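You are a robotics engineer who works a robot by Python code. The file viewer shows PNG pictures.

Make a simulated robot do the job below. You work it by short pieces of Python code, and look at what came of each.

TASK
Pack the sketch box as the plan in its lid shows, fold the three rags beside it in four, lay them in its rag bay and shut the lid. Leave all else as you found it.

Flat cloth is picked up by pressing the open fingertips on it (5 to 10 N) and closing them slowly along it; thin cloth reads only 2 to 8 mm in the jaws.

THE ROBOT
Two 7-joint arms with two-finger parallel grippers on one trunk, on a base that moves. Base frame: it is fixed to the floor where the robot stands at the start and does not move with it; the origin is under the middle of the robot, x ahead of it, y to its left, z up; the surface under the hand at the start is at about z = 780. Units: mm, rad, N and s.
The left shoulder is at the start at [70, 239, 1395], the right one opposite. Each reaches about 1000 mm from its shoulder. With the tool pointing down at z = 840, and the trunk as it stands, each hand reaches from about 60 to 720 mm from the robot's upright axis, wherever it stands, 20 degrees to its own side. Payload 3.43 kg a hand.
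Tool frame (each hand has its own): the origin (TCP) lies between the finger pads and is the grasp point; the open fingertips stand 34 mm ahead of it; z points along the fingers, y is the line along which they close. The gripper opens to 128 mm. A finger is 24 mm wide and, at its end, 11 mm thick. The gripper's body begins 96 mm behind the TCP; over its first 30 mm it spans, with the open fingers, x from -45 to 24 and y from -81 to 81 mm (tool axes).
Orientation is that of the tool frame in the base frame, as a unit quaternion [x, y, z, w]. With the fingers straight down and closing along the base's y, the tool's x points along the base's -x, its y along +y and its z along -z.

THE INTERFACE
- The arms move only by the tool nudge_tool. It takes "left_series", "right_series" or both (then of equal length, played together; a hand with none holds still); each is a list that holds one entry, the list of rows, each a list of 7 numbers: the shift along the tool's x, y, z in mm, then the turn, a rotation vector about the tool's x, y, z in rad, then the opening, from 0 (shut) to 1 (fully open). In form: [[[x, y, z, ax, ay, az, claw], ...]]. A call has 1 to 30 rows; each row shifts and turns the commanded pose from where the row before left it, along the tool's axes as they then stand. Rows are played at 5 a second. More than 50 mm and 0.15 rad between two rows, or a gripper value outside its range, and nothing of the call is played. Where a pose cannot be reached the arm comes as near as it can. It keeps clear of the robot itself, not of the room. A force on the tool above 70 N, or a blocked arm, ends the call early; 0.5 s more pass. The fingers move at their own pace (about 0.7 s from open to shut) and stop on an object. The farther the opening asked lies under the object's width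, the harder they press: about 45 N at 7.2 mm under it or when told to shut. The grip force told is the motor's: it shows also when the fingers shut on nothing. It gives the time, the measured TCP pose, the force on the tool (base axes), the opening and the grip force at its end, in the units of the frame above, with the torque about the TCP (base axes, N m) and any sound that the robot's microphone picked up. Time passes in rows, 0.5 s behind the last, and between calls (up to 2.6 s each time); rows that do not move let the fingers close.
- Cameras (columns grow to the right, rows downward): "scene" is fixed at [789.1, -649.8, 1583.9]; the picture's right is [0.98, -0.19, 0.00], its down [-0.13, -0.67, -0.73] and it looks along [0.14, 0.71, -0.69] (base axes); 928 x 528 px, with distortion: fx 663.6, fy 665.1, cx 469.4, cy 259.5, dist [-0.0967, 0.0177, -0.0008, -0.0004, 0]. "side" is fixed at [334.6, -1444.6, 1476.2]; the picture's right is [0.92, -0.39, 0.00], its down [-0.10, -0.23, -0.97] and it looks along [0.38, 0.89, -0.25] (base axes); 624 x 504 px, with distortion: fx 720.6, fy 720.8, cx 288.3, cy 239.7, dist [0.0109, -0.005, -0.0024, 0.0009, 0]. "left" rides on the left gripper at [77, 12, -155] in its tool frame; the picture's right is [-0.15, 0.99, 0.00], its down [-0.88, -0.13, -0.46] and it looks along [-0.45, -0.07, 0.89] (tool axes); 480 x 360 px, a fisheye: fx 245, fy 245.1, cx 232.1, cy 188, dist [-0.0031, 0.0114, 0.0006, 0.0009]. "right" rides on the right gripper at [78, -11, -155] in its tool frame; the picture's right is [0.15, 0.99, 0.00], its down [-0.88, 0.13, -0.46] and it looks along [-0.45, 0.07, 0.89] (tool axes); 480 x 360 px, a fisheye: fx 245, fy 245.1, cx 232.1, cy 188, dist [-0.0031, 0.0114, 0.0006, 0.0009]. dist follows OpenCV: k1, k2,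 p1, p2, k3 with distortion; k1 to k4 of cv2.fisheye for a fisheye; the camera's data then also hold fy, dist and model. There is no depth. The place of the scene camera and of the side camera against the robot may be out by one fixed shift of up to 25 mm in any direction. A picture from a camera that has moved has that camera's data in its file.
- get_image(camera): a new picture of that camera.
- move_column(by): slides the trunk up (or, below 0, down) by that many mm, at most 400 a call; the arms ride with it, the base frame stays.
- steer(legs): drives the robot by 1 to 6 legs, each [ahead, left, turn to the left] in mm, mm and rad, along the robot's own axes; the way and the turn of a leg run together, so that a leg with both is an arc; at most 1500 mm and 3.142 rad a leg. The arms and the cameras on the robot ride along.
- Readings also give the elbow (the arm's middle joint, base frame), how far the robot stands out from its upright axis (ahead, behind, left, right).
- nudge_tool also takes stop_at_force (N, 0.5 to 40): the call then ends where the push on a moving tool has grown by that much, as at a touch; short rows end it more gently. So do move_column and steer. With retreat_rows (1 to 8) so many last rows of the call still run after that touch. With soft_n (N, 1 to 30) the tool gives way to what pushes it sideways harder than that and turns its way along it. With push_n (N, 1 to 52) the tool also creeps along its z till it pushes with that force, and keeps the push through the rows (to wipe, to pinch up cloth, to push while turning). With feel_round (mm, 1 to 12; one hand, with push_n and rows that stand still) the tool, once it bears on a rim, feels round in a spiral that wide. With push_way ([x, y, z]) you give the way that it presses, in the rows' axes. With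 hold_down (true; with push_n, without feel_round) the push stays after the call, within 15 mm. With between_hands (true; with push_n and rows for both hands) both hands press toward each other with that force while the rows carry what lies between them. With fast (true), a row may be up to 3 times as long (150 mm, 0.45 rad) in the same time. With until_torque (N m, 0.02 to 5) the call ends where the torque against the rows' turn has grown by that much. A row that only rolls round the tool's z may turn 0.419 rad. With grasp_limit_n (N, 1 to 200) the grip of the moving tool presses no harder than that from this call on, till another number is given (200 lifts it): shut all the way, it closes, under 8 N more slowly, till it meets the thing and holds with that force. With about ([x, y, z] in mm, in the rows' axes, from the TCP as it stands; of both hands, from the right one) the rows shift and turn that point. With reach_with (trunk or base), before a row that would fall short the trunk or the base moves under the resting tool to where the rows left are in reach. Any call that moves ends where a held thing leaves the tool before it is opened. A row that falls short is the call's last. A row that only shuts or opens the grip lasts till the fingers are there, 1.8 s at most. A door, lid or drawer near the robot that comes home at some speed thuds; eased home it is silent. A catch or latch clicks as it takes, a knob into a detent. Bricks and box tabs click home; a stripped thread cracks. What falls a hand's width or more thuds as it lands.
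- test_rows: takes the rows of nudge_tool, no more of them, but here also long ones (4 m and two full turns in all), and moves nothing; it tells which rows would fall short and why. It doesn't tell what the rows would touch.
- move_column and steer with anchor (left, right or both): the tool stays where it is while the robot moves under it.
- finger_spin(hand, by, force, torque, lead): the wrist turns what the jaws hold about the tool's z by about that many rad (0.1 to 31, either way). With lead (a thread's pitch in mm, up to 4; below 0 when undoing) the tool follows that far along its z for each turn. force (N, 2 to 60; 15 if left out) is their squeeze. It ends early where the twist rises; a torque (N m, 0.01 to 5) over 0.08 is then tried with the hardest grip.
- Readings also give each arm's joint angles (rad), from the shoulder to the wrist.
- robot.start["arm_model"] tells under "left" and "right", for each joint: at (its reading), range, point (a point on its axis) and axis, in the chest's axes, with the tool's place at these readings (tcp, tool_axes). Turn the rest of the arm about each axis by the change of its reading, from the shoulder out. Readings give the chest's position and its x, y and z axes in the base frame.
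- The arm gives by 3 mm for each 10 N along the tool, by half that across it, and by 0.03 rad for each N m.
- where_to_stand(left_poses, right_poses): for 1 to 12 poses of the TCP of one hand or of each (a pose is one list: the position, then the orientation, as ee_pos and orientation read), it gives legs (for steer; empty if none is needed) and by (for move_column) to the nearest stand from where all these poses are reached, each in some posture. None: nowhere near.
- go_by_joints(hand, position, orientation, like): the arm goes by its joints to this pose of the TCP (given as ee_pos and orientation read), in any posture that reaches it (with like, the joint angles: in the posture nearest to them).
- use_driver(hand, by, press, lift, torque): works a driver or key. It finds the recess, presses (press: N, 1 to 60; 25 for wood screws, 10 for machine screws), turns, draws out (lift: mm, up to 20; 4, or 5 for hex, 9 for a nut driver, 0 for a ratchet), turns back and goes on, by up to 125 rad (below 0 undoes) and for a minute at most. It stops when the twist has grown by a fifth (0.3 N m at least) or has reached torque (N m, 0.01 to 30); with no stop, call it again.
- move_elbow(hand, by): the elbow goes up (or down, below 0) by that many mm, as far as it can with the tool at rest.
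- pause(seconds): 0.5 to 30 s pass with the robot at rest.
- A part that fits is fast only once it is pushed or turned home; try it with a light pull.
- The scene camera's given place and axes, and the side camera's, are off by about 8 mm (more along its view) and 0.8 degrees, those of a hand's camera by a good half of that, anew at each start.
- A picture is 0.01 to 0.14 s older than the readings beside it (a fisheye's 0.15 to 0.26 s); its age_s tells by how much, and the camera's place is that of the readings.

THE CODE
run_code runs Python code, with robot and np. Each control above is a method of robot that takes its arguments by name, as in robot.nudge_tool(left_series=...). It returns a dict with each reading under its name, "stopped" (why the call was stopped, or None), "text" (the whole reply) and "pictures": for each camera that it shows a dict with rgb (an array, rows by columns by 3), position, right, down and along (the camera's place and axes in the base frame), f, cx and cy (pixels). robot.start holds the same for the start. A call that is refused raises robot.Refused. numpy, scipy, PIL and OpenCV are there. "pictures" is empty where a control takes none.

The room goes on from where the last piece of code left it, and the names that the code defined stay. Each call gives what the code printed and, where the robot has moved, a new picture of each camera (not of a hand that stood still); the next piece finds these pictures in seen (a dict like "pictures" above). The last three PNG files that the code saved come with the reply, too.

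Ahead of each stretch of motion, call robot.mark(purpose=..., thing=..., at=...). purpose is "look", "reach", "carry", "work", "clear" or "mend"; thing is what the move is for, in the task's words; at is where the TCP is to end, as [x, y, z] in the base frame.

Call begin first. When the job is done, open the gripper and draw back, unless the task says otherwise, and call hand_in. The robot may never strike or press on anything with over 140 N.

Request:
begin()

```text
The code runs in /workdir/runs/start0.
time_s: 0.0
left_ee_pos: [714.3, 221.8, 1039.0]
left_orientation: [0.0, 1.0, 0.002, 0.0]
left_ft_force: [0.0, 0.0, 0.0]
left_moment: [0.0, 0.0, 0.0]
left_gripper_width: 128.1
left_grip_force: 0.1
left_joint angles: [0.894, 0.258, -0.483, 1.309, 0.59, -2.021, 0.419]
left_elbow: [414.0, 334.0, 1156.0]
right_ee_pos: [631.7, -261.6, 1071.5]
right_orientation: [0.001, 1.0, 0.001, -0.001]
right_ft_force: [0.0, 0.0, 0.0]
right_moment: [0.0, 0.0, 0.0]
right_gripper_width: 128.1
right_grip_force: 0.0
right_joint angles: [1.112, 0.702, -1.093, 1.682, -1.904, 1.765, -2.276]
right_elbow: [387.0, -494.0, 1255.0]
trunk travel left (down, up): [-875.0, 65.0]
robot x, y, heading: [1.1, -0.5, -0.006]
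stands out: [770.0, 300.0, 410.0, 580.0]
chest position: [6.5, -0.7, 1394.5]
chest axes: [[1.0, 0.0, -0.0047], [0.0, 1.0, 0.0005], [0.0047, -0.0005, 1.0]]
at 0 s; pictures: scene, right, left, side
```

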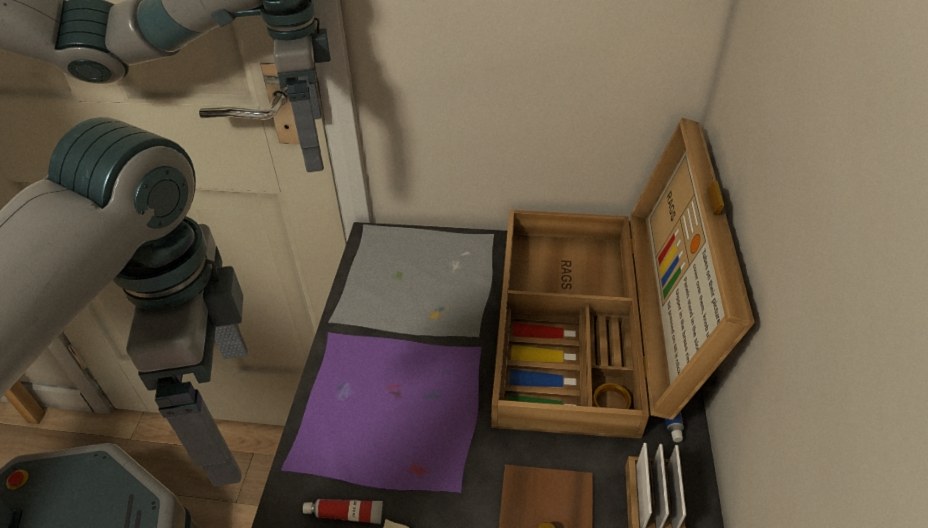

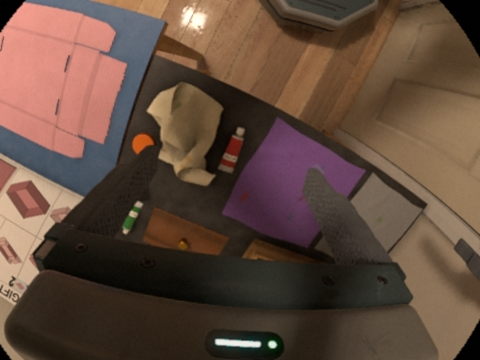

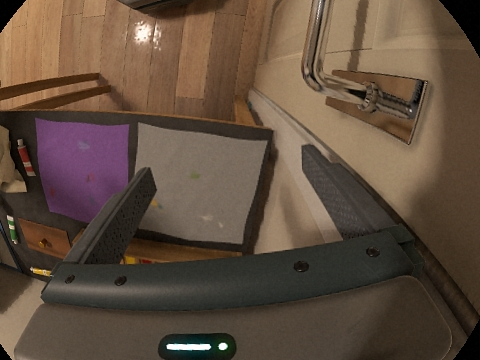

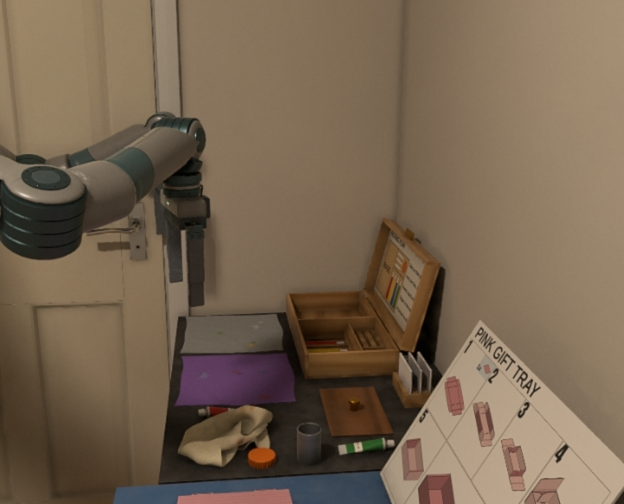

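```python
import cv2, json
from PIL import Image
print(robot.start.keys())
P=robot.start['pictures']
for k,v in P.items():
    print(k,{a:(b if a!='rgb' else b.shape) for a,b in v.items()})
def crop(pic,x0,y0,x1,y1,s,name):
    a=pic['rgb'] if isinstance(pic,dict) else pic
    im=cv2.resize(np.ascontiguousarray(a[y0:y1,x0:x1]),None,fx=s,fy=s,interpolation=cv2.INTER_CUBIC)
    Image.fromarray(im).save(name)
crop(P['scene'],480,100,780,528,3,'a.png')
crop(P['side'],150,200,480,504,4,'b.png')
crop(P['right'],0,0,480,360,3,'c.png')
print(robot.start['arm_model'])
```

```text
dict_keys(['stopped', 'text', 'time_s', 'left_ee_pos', 'left_orientation', 'left_ft_force', 'left_moment', 'left_gripper_width', 'left_grip_force', 'left_joint angles', 'left_elbow', 'right_ee_pos', 'right_orientation', 'right_ft_force', 'right_moment', 'right_gripper_width', 'right_grip_force', 'right_joint angles', 'right_elbow', 'trunk travel left (down, up)', 'robot x, y, heading', 'stands out', 'chest position', 'chest axes', 'pictures', 'arm_model'])
scene {'position': array([ 789.1, -649.8, 1583.9]), 'right': array([ 0.9811, -0.1936,  0.    ]), 'down': array([-0.1331, -0.6744, -0.7263]), 'along': array([ 0.1406,  0.7125, -0.6874]), 'f': 663.6, 'cx': 469.4, 'cy': 259.5, 'fy': 665.1, 'dist': array([-0.0967,  0.0177, -0.0008, -0.0004,  0.    ]), 'model': 'radial', 'age_s': 0.031, 'rgb': (528, 928, 3)}
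right {'position': array([ 554.7, -273.3, 1228. ]), 'right': array([-0.1442,  0.9896,  0.0034]), 'down': array([0.8818, 0.1269, 0.4542]), 'along': array([ 0.449 ,  0.0685, -0.8909]), 'f': 245.0, 'cx': 232.1, 'cy': 188.0, 'fy': 245.1, 'dist': array([-0.0031,  0.0114,  0.0006,  0.0009]), 'model': 'fisheye', 'age_s': 0.222, 'rgb': (360, 480, 3)}
left {'position': array([ 637.5,  233.6, 1194.4]), 'right': array([0.1472, 0.9891, 0.0043]), 'down': array([ 0.8812, -0.1331,  0.4536]), 'along': array([ 0.4492, -0.0629, -0.8912]), 'f': 245.0, 'cx': 232.1, 'cy': 188.0, 'fy': 245.1, 'dist': array([-0.0031,  0.0114,  0.0006,  0.0009]), 'model': 'fisheye', 'age_s': 0.177, 'rgb': (360, 480, 3)}
side {'position': array([  334.6, -1444.6,  1476.2]), 'right': array([ 0.9196, -0.3929,  0.    ]), 'down': array([-0.0985, -0.2305, -0.9681]), 'along': array([ 0.3803,  0.8902, -0.2507]), 'f': 720.6, 'cx': 288.3, 'cy': 239.7, 'fy': 720.8, 'dist': array([ 0.0109, -0.005 , -0.0024,  0.0009,  0.    ]), 'model': 'radial', 'age_s': 0.051, 'rgb': (504, 624, 3)}
{'left': {'at': [0.89413, 0.25761, -0.48398, 1.30812, 0.59062, -2.02074, 0.41975], 'range': [[-1.15192, 2.96706], [-0.40143, 2.56563], [-2.56563, 2.56563], [0.03491, 2.51327], [-2.86234, 2.86234], [-2.00713, 2.00713], [-3.00197, 3.00197]], 'point': [[63.5, 164.0, 0.6], [63.5, 240.2, 0.5], [160.7, 272.9, -76.8], [408.7, 334.5, -237.2], [515.2, 306.7, -213.9], [702.5, 222.5, -112.8], [703.0, 222.6, -167.8]], 'axis': [[0.0, -1.0, 0.0005], [0.6225, 0.0004, 0.7826], [-0.7567, -0.2545, 0.6021], [-0.1131, -0.8562, -0.5041], [-0.8182, 0.3681, -0.4416], [-0.4078, -0.913, -0.0054], [-0.0089, -0.002, 1.0]], 'slides': [False, False, False, False, False, False, False], 'tcp': [704.6, 222.9, -348.8], 'tool_axes': [[-1.0, 0.0004, -0.0089], [0.0004, 1.0, 0.002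], [0.0089, 0.002, -1.0]]}, 'right': {'at': [1.11212, 0.7018, -1.09188, 1.6832, -1.90328, 1.76523, -2.27591], 'range': [[-1.15192, 2.96706], [-0.40143, 2.56563], [-2.56563, 2.56563], [0.03491, 2.51327], [-2.86234, 2.86234], [-2.00713, 2.00713], [-3.00197, 3.00197]], 'point': [[63.5, -162.6, 0.8], [63.5, -238.7, 0.8], [151.7, -321.7, -42.2], [380.9, -493.2, -137.3], [474.2, -431.3, -126.1], [619.7, -260.6, -80.6], [620.2, -260.5, -135.6]], 'axis': [[0.0, -1.0, 0.0005], [-0.4386, -0.0005, -0.8987], [0.6863, -0.6458, -0.3347], [0.1219, -0.3514, 0.9282], [0.6355, 0.746, 0.1989], [-0.7604, 0.6494, -0.0059], [0.0083, 0.0006, -1.0]], 'slides': [False, False, False, False, False, False, False], 'tcp': [621.7, -260.4, -316.6], 'tool_axes': [[-1.0, 0.0016, -0.0083], [0.0016, 1.0, 0.0006], [0.0083, 0.0006, -1.0]]}}
at 0 s; pictures: a.png, b.png, c.png
```

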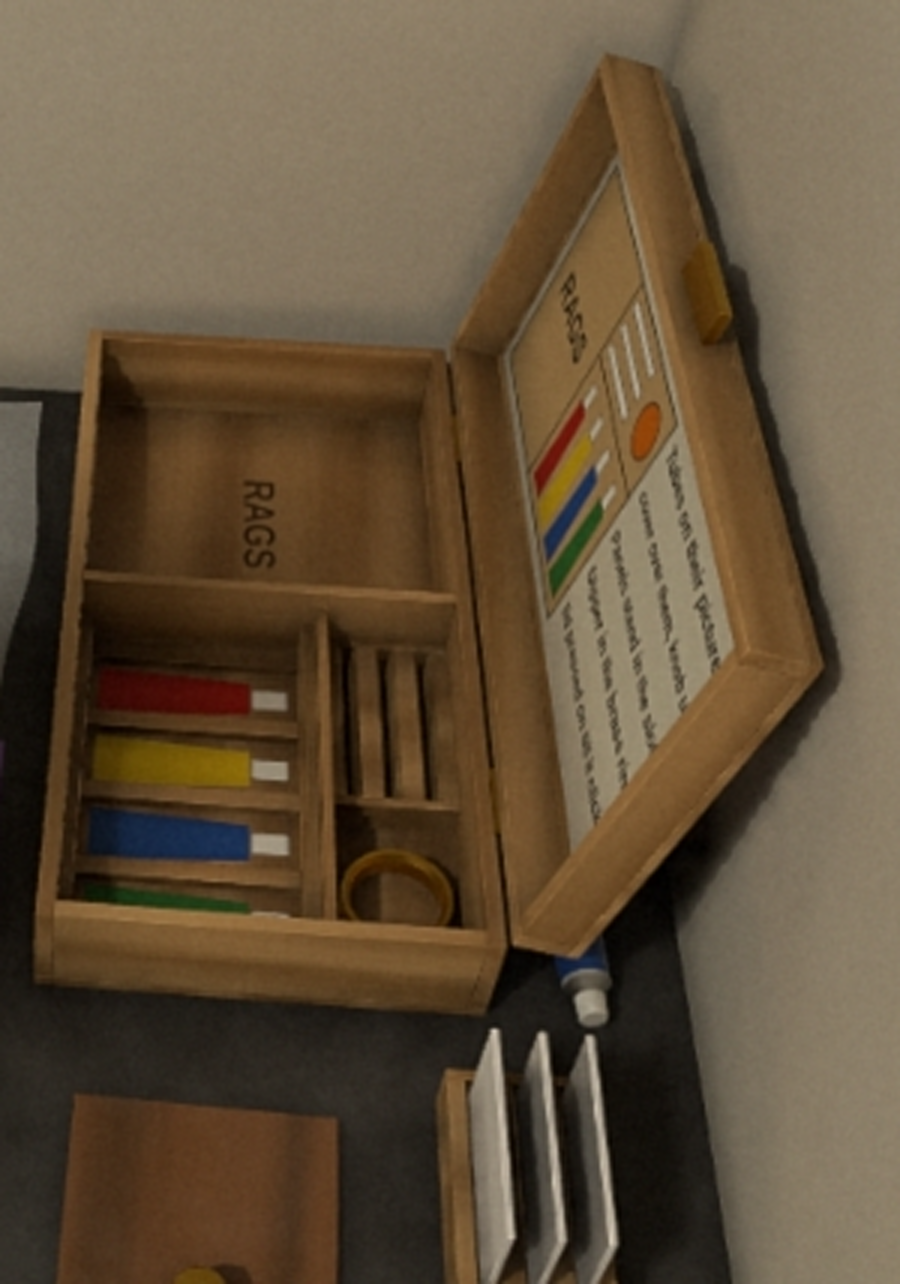

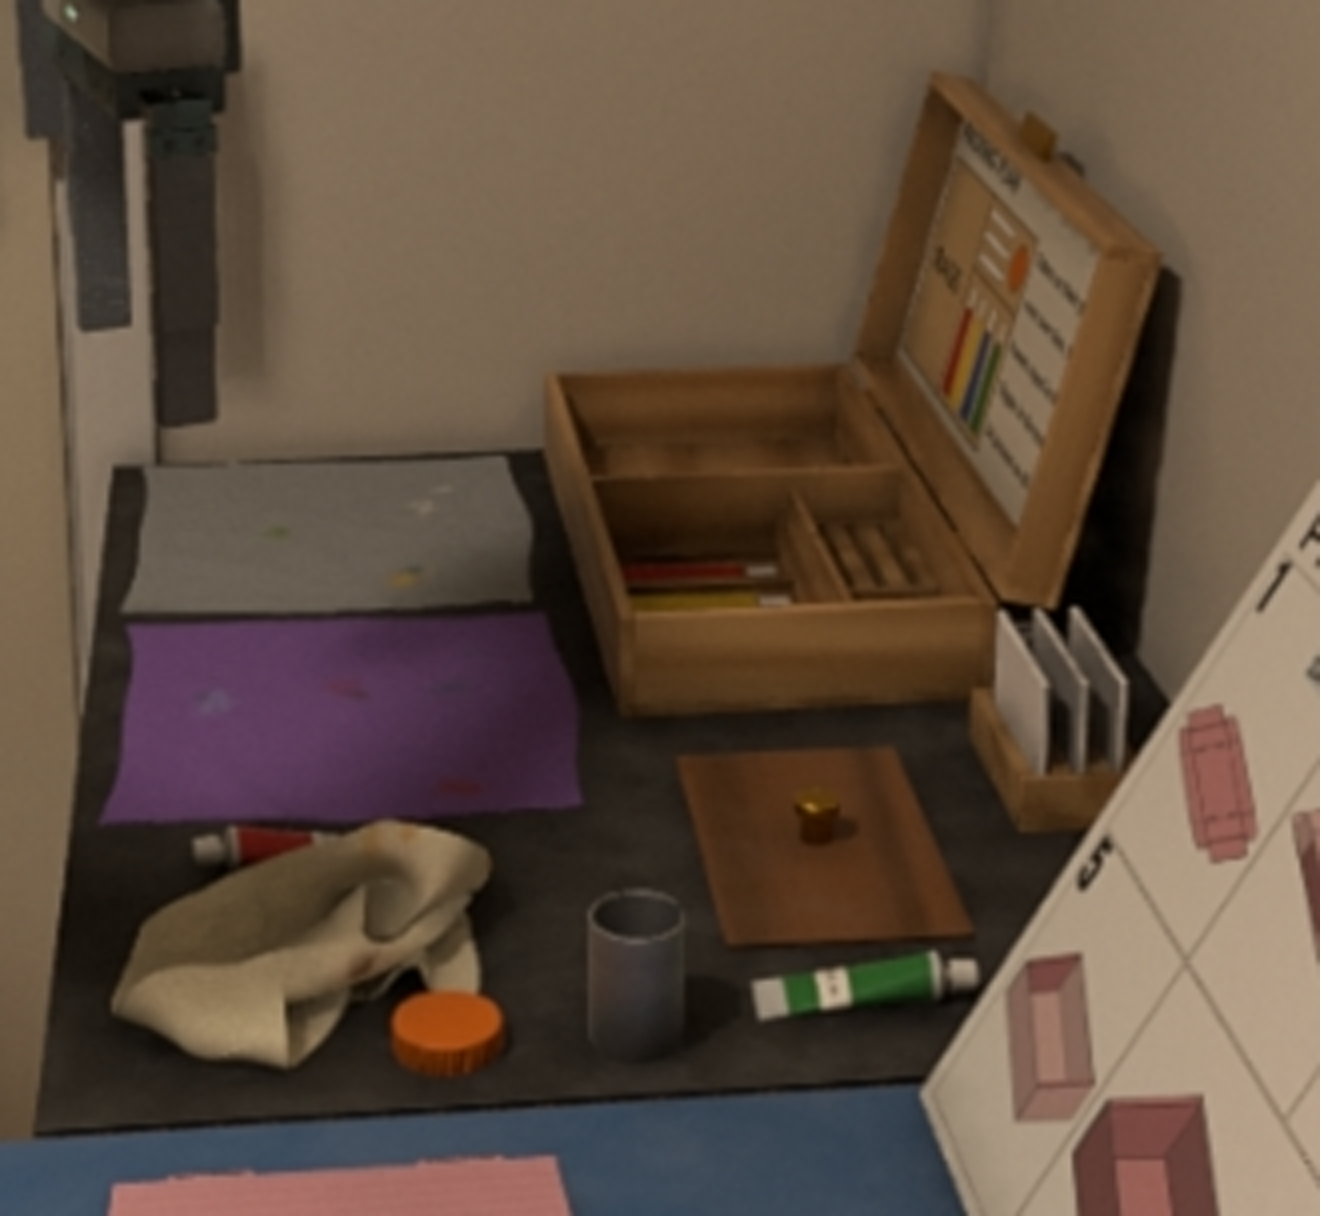

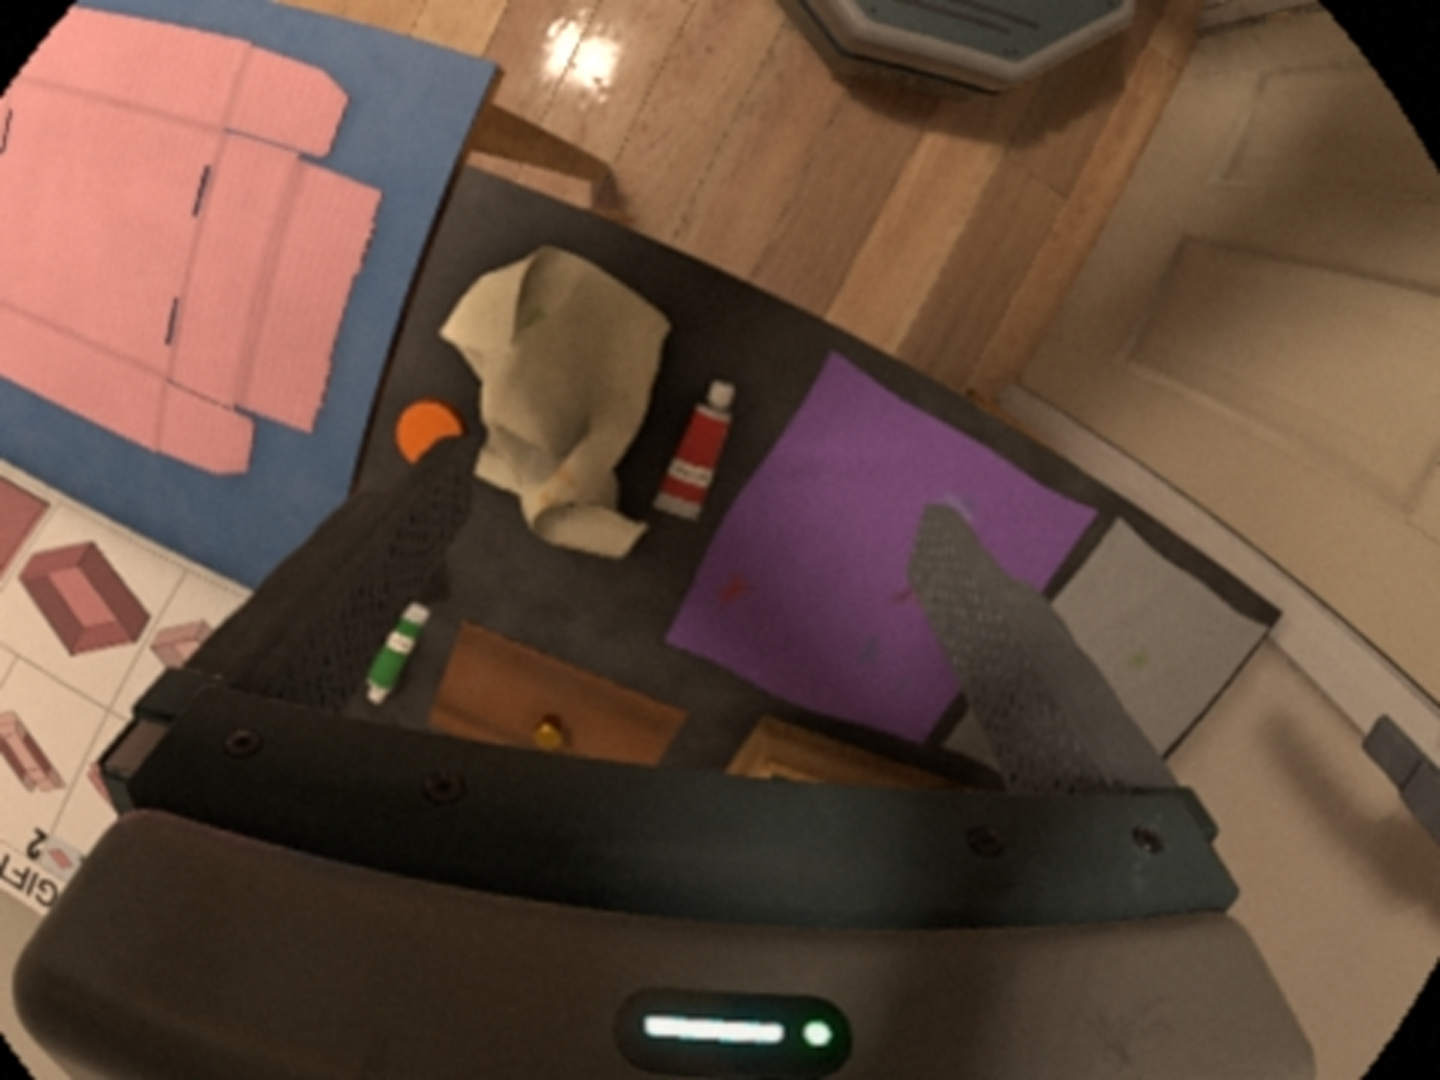

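```python
from scipy.spatial.transform import Rotation as Rot
def KD(p):
    return np.array([[p['f'],0,p['cx']],[0,p.get('fy',p['f']),p['cy']],[0,0,1.]]), np.array(p['dist'],float)
def Rcam(p):
    R=np.array([p['right'],p['down'],p['along']],float)
    u,s,vt=np.linalg.svd(R); return u@vt
def proj(p,X):
    X=np.atleast_2d(np.array(X,float)); c=(X-p['position'])@Rcam(p).T
    K,D=KD(p)
    if p['model']=='fisheye':
        r=np.hypot(c[:,0],c[:,1]); th=np.arctan2(r,c[:,2])
        td=th*(1+D[0]*th**2+D[1]*th**4+D[2]*th**6+D[3]*th**8)
        s=td/np.maximum(r,1e-9)
        return np.c_[K[0,0]*c[:,0]*s+K[0,2],K[1,1]*c[:,1]*s+K[1,2]]
    x=c[:,0]/c[:,2]; y=c[:,1]/c[:,2]; r2=x*x+y*y
    k=1+D[0]*r2+D[1]*r2**2+D[4]*r2**3
    xd=x*k+2*D[2]*x*y+D[3]*(r2+2*x*x); yd=y*k+D[2]*(r2+2*y*y)+2*D[3]*x*y
    return np.c_[K[0,0]*xd+K[0,2],K[1,1]*yd+K[1,2]]
def ray(p,uv):
    uv=np.atleast_2d(np.array(uv,float)); K,D=KD(p)
    if p['model']=='fisheye':
        x=(uv[:,0]-K[0,2])/K[0,0]; y=(uv[:,1]-K[1,2])/K[1,1]; td=np.hypot(x,y); th=td.copy()
        for i in range(20): th=td/(1+D[0]*th**2+D[1]*th**4+D[2]*th**6+D[3]*th**8)
        s=np.sin(th)/np.maximum(td,1e-9); c=np.c_[x*s,y*s,np.cos(th)]
    else:
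        n=cv2.undistortPoints(uv.reshape(-1,1,2),K,D).reshape(-1,2); c=np.c_[n,np.ones(len(n))]; c/=np.linalg.norm(c,axis=1)[:,None]
    return c@Rcam(p)
def onz(p,uv,z):
    d=ray(p,uv); t=(z-p['position'][2])/d[:,2]; return p['position']+d*t[:,None]
def tri(*obs):
    A=np.zeros((3,3));b=np.zeros(3)
    for p,uv in obs:
        d=ray(p,uv)[0]; M=np.eye(3)-np.outer(d,d); A+=M; b+=M@p['position']
    X=np.linalg.solve(A,b)
    return X,[np.round(proj(p,X)[0]-uv,1) for p,uv in obs]
def ortho(p,x0,x1,y0,y1,z,s=2,name=None,grid=50,gain=1.0):
    # picture: right = +x, up = +y
    xs=np.arange(x0,x1,1/s); ys=np.arange(y1,y0,-1/s)
    X,Y=np.meshgrid(xs,ys); uv=proj(p,np.c_[X.ravel(),Y.ravel(),np.full(X.size,z)]).astype(np.float32)
    im=cv2.remap(np.ascontiguousarray(p['rgb']),uv[:,0].reshape(X.shape),uv[:,1].reshape(X.shape),cv2.INTER_CUBIC)
    im=np.clip(im.astype(float)*gain,0,255).astype(np.uint8)
    if grid:
        for gx in range(int(np.ceil(x0/grid)*grid),int(x1),grid):
            c=int((gx-x0)*s); im[:,c]=(im[:,c]*0.6+np.array([0,255,255])*0.4); cv2.putText(im,str(gx),(c+2,12),0,0.4,(0,255,255),1)
        for gy in range(int(np.ceil(y0/grid)*grid),int(y1),grid):
            r=int((y1-gy)*s)
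            if r<im.shape[0]: im[r]=(im[r]*0.6+np.array([0,255,255])*0.4); cv2.putText(im,str(gy),(2,r-2),0,0.4,(0,255,255),1)
    if name: Image.fromarray(im).save(name)
    return im
def avg(cam,n=6):
    ps=[robot.get_image(camera=cam) for i in range(n)]
    ps=[q['pictures'][cam] for q in ps]
    p=dict(ps[-1]); p['rgb']=np.mean([q['rgb'].astype(float) for q in ps],0).round().astype(np.uint8); return p
S0={c:avg(c) for c in ['scene','side','left','right']}
np.set_printoptions(precision=1,suppress=True,linewidth=160)
ortho(S0['scene'],550,1350,-450,450,780,1.3,'a.png',gain=1.4)
ortho(S0['side'],550,1350,-600,450,780,1.2,'b.png',gain=1.4)
ortho(S0['right'],550,1350,-600,450,780,1.2,'c.png',gain=1.4)
```

```text
at 0 s; pictures: a.png, b.png, c.png
```

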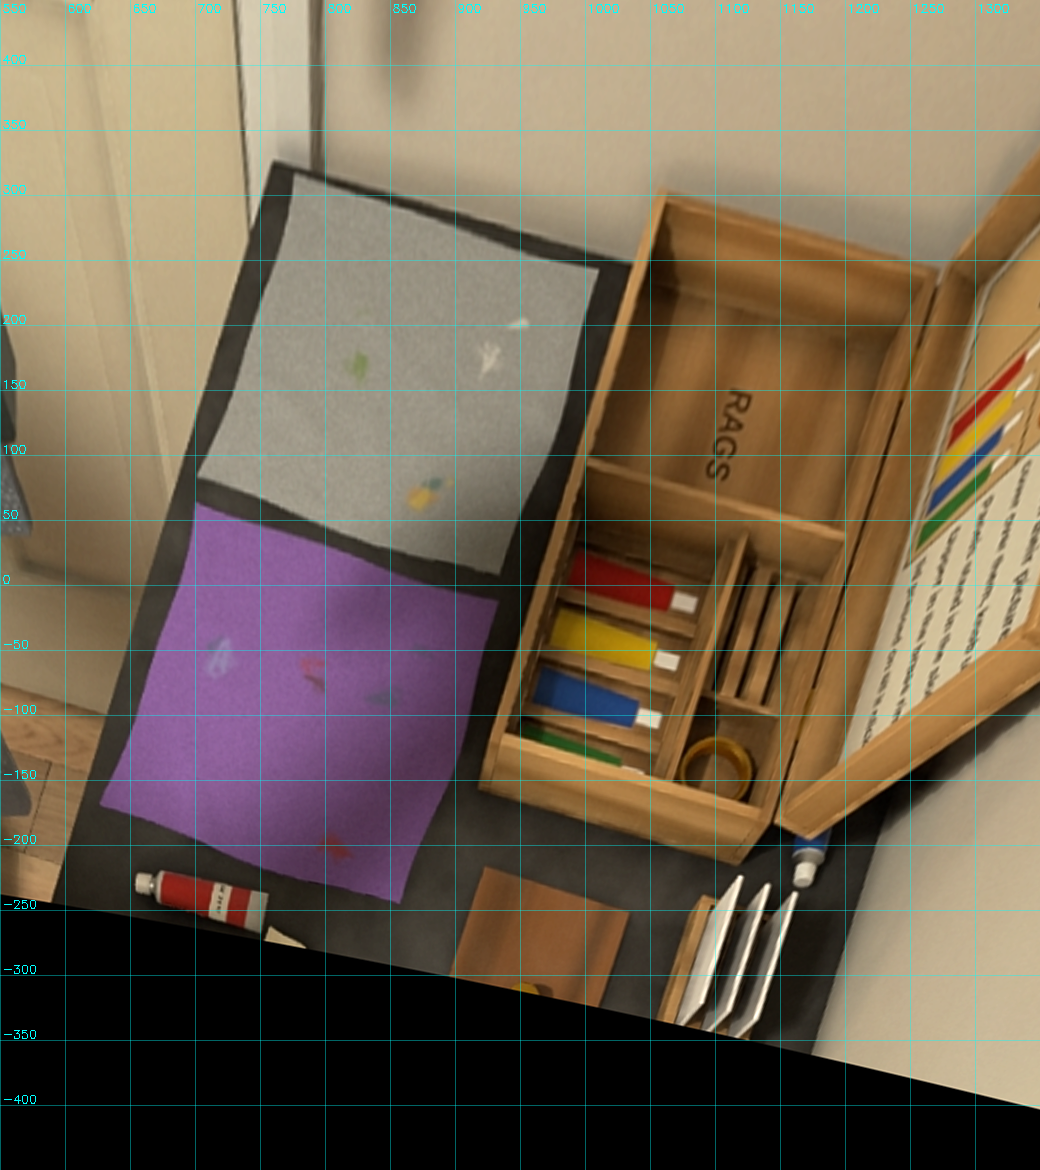

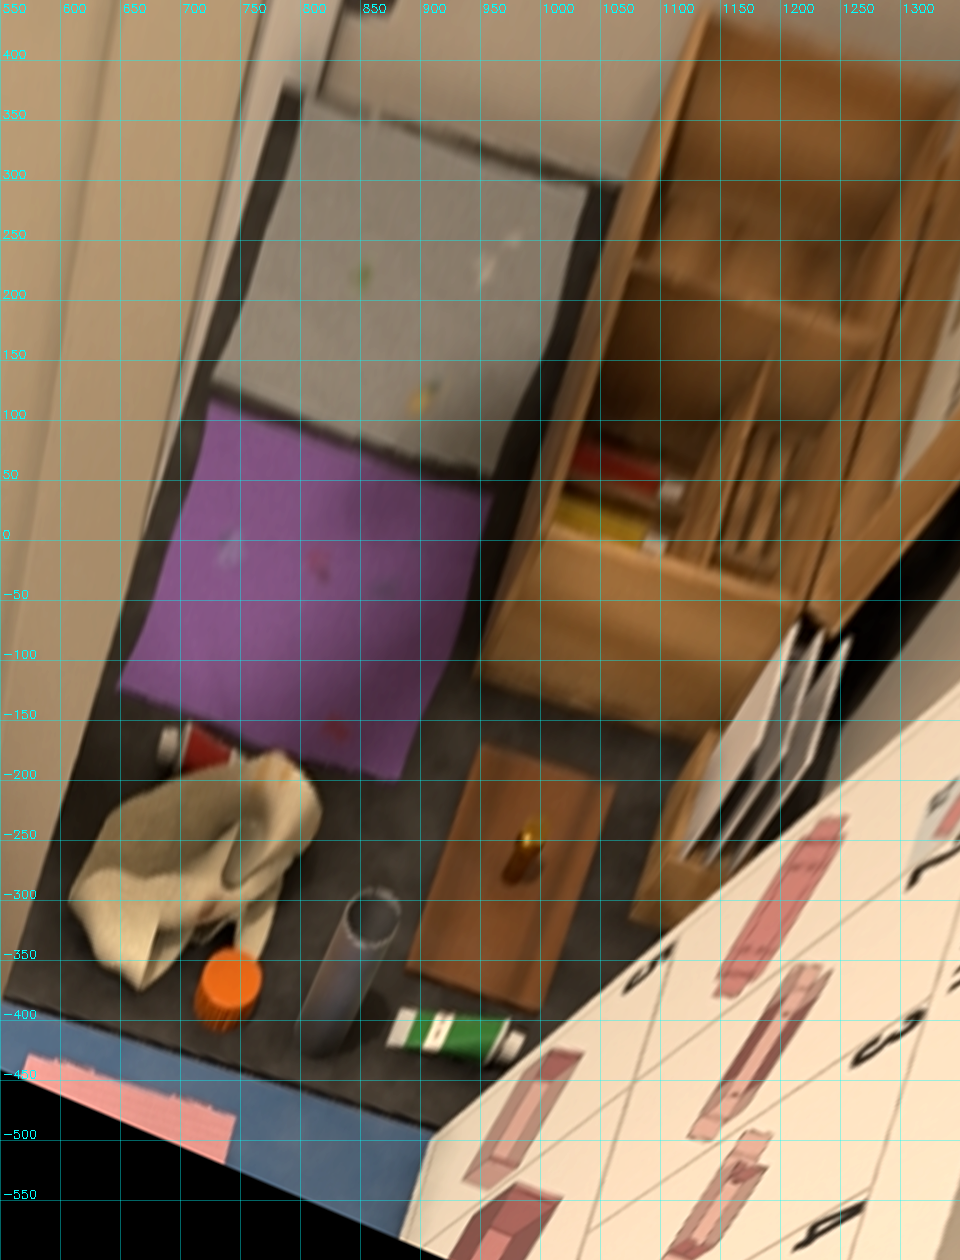

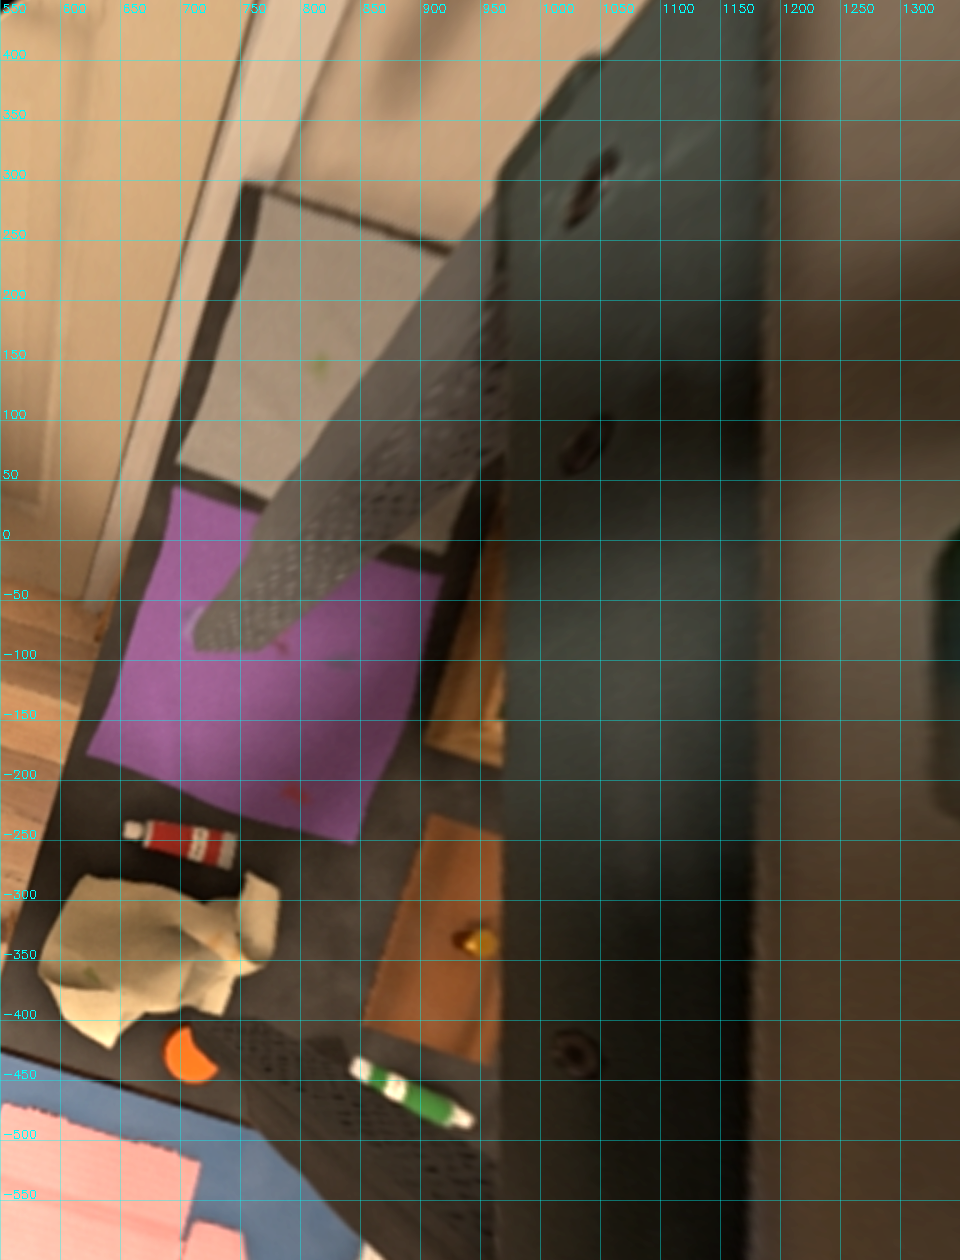

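```python
S0['scene']=avg('scene',16); S0['side']=avg('side',16)
crop(S0['left'],0,90,300,300,5,'a.png')
def warp(p,quad,w,h,name,gain=1.5):
    M=cv2.getPerspectiveTransform(np.float32(quad),np.float32([[0,0],[w,0],[w,h],[0,h]]))
    im=cv2.warpPerspective(p['rgb'],M,(w,h),flags=cv2.INTER_CUBIC)
    Image.fromarray(np.clip(im*gain,0,255).astype(np.uint8)).save(name)
q=np.array([[640,100],[790,680],[570,920],[490,350]])/3+[480,100]
warp(S0['scene'],q,1400,700,'b.png')
q=np.array([[950,90],[1120,270],[1020,560],[890,360]])/4+[150,200]
warp(S0['side'],q,1400,700,'c.png')
```

```text
at 0 s; pictures: a.png, b.png, c.png
```

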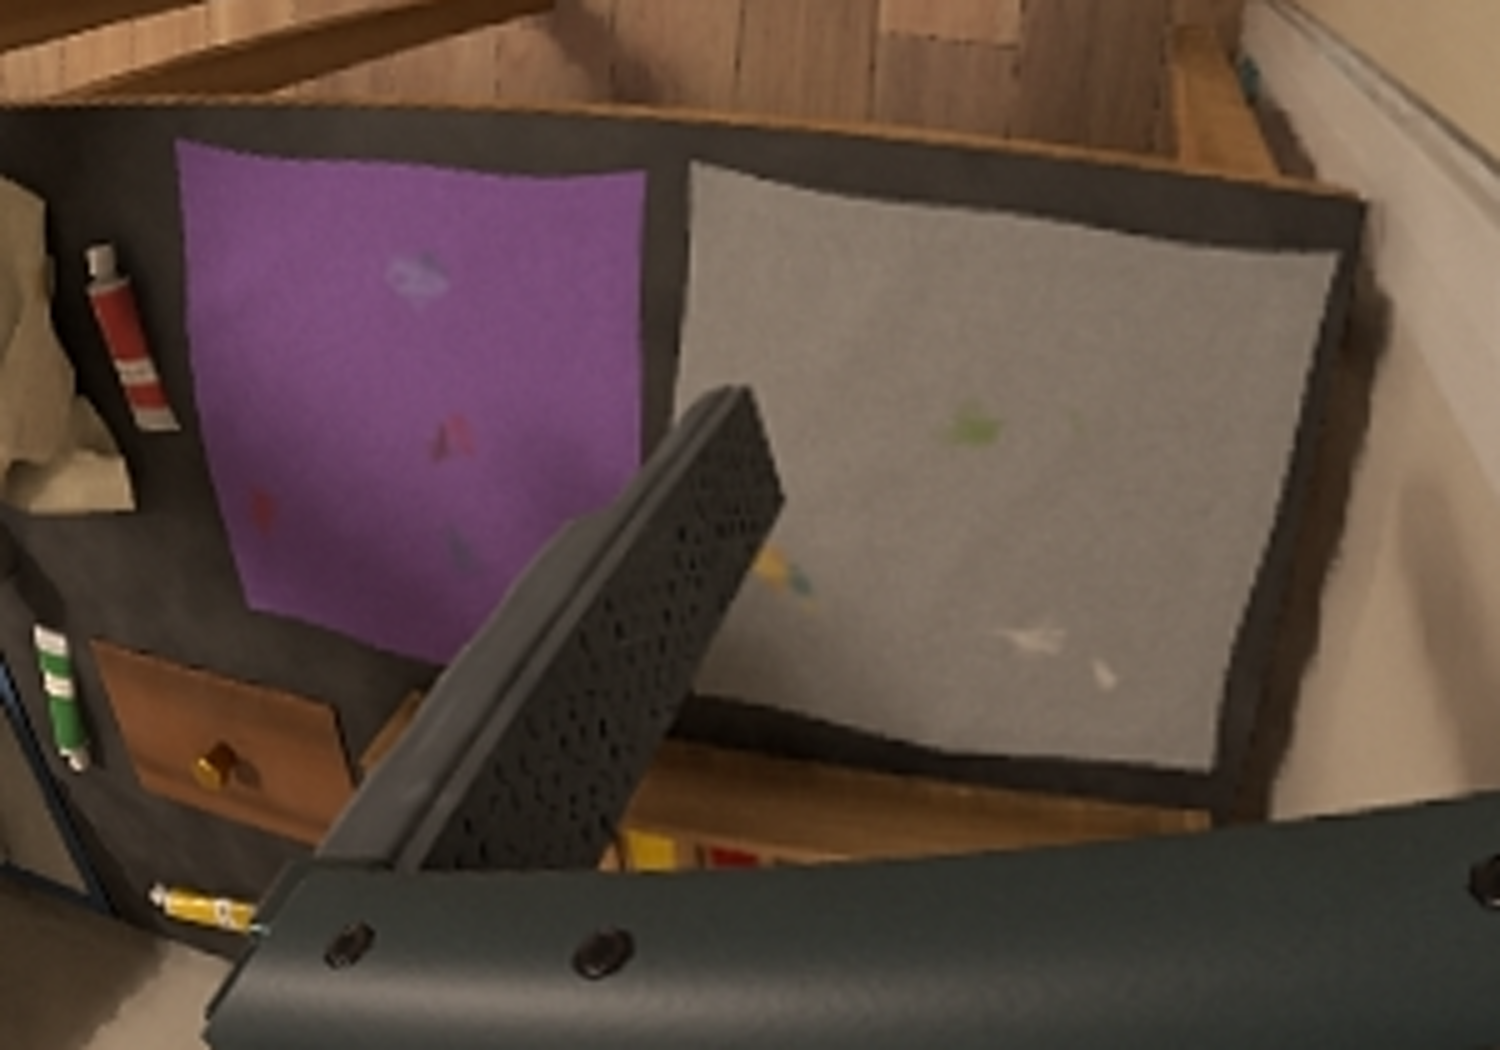

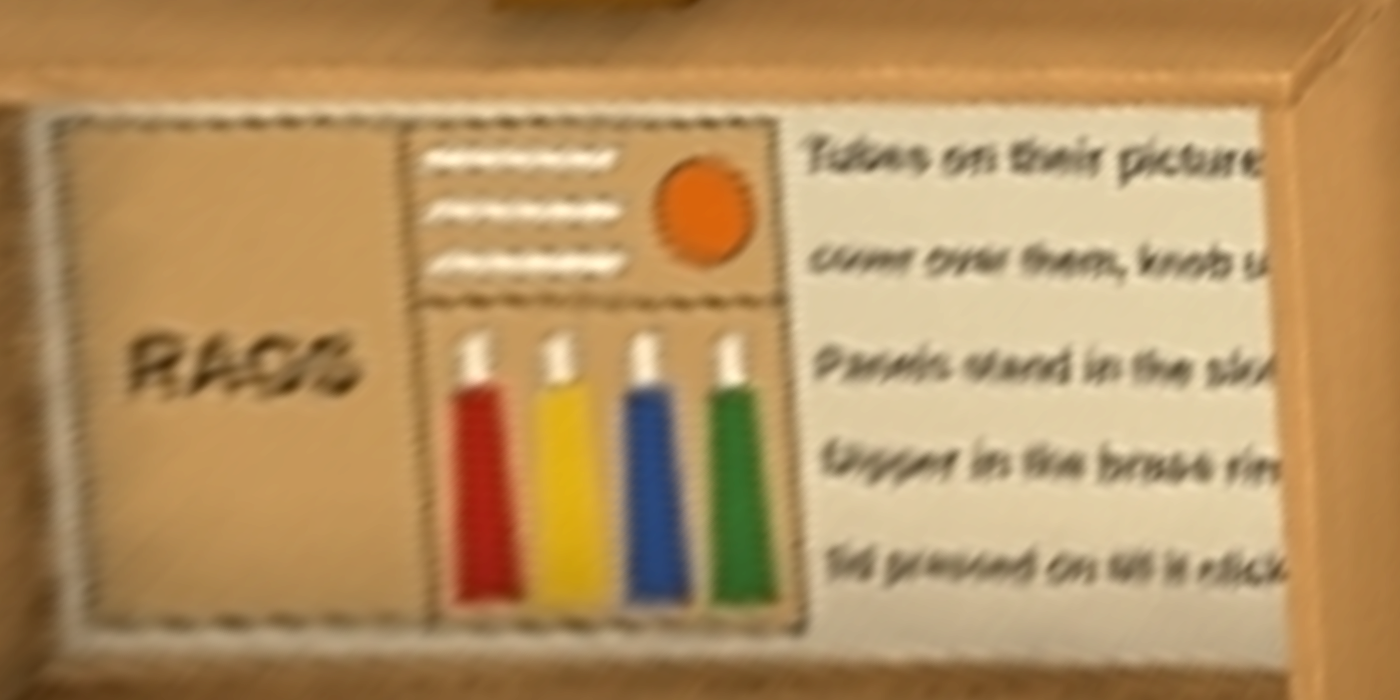

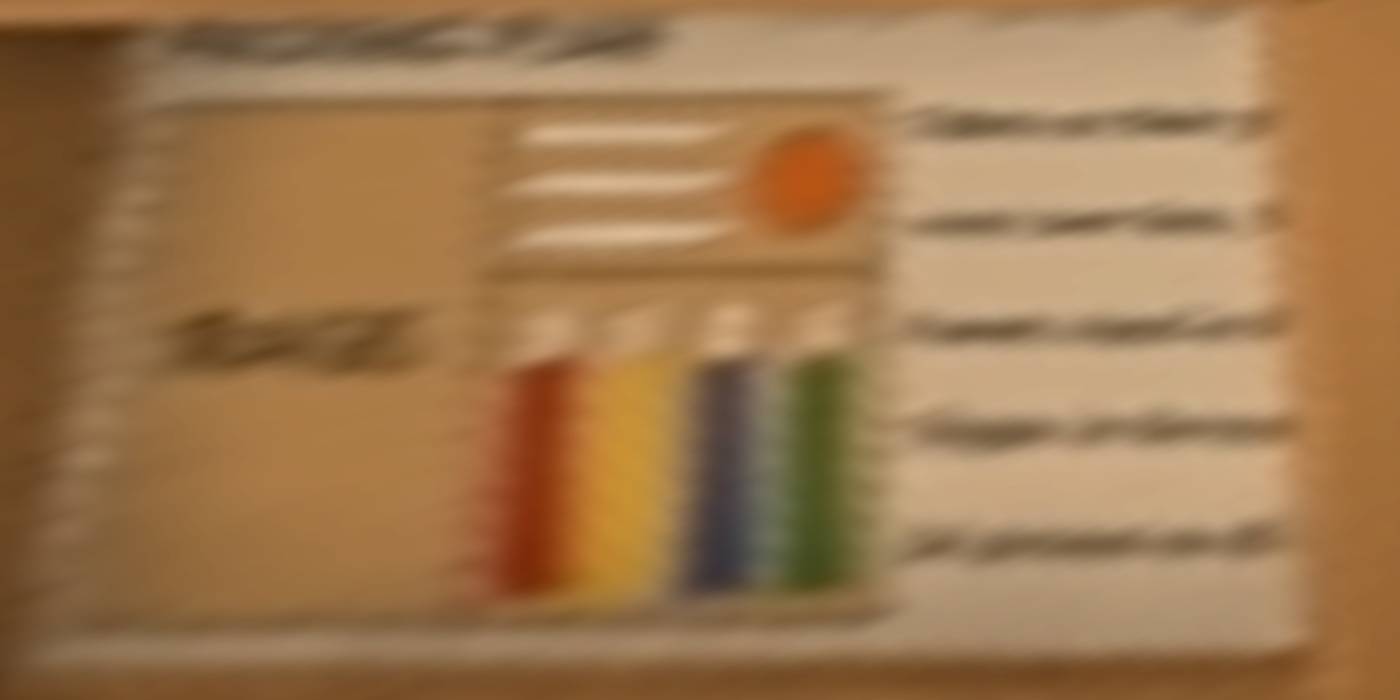

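```python
def gcrop(pic,x0,y0,x1,y1,s,name,step=10,gain=1.4,pts=None):
    a=pic['rgb']
    # pixel centre (u,v) is drawn at ((u-x0)*s,(v-y0)*s)
    M=np.float32([[s,0,-x0*s],[0,s,-y0*s]])
    im=cv2.warpAffine(np.ascontiguousarray(a),M,(int((x1-x0)*s),int((y1-y0)*s)),flags=cv2.INTER_CUBIC)
    im=np.clip(im*float(gain),0,255).astype(np.uint8)
    if step:
        for gx in range(int(np.ceil(x0/step)*step),int(x1),step):
            c=int((gx-x0)*s); im[:8,c]=(0,255,255); cv2.putText(im,str(gx),(c+2,20),0,0.4,(0,255,255),1)
        for gy in range(int(np.ceil(y0/step)*step),int(y1),step):
            r=int((gy-y0)*s); im[r,:8]=(0,255,255); cv2.putText(im,str(gy),(10,r+4),0,0.4,(0,255,255),1)
    if pts is not None:
        for u,v in pts:
            cv2.drawMarker(im,(int(round((u-x0)*s)),int(round((v-y0)*s))),(0,255,0),cv2.MARKER_CROSS,9,1)
    if name: Image.fromarray(im).save(name)
    return im
gcrop(S0['scene'],260,190,720,528,3,'a.png',20)
gcrop(S0['side'],150,280,450,490,5,'b.png',20)
gcrop(S0['right'],100,40,440,270,4,'c.png',20)
```

```text
at 0 s; pictures: a.png, b.png, c.png
```

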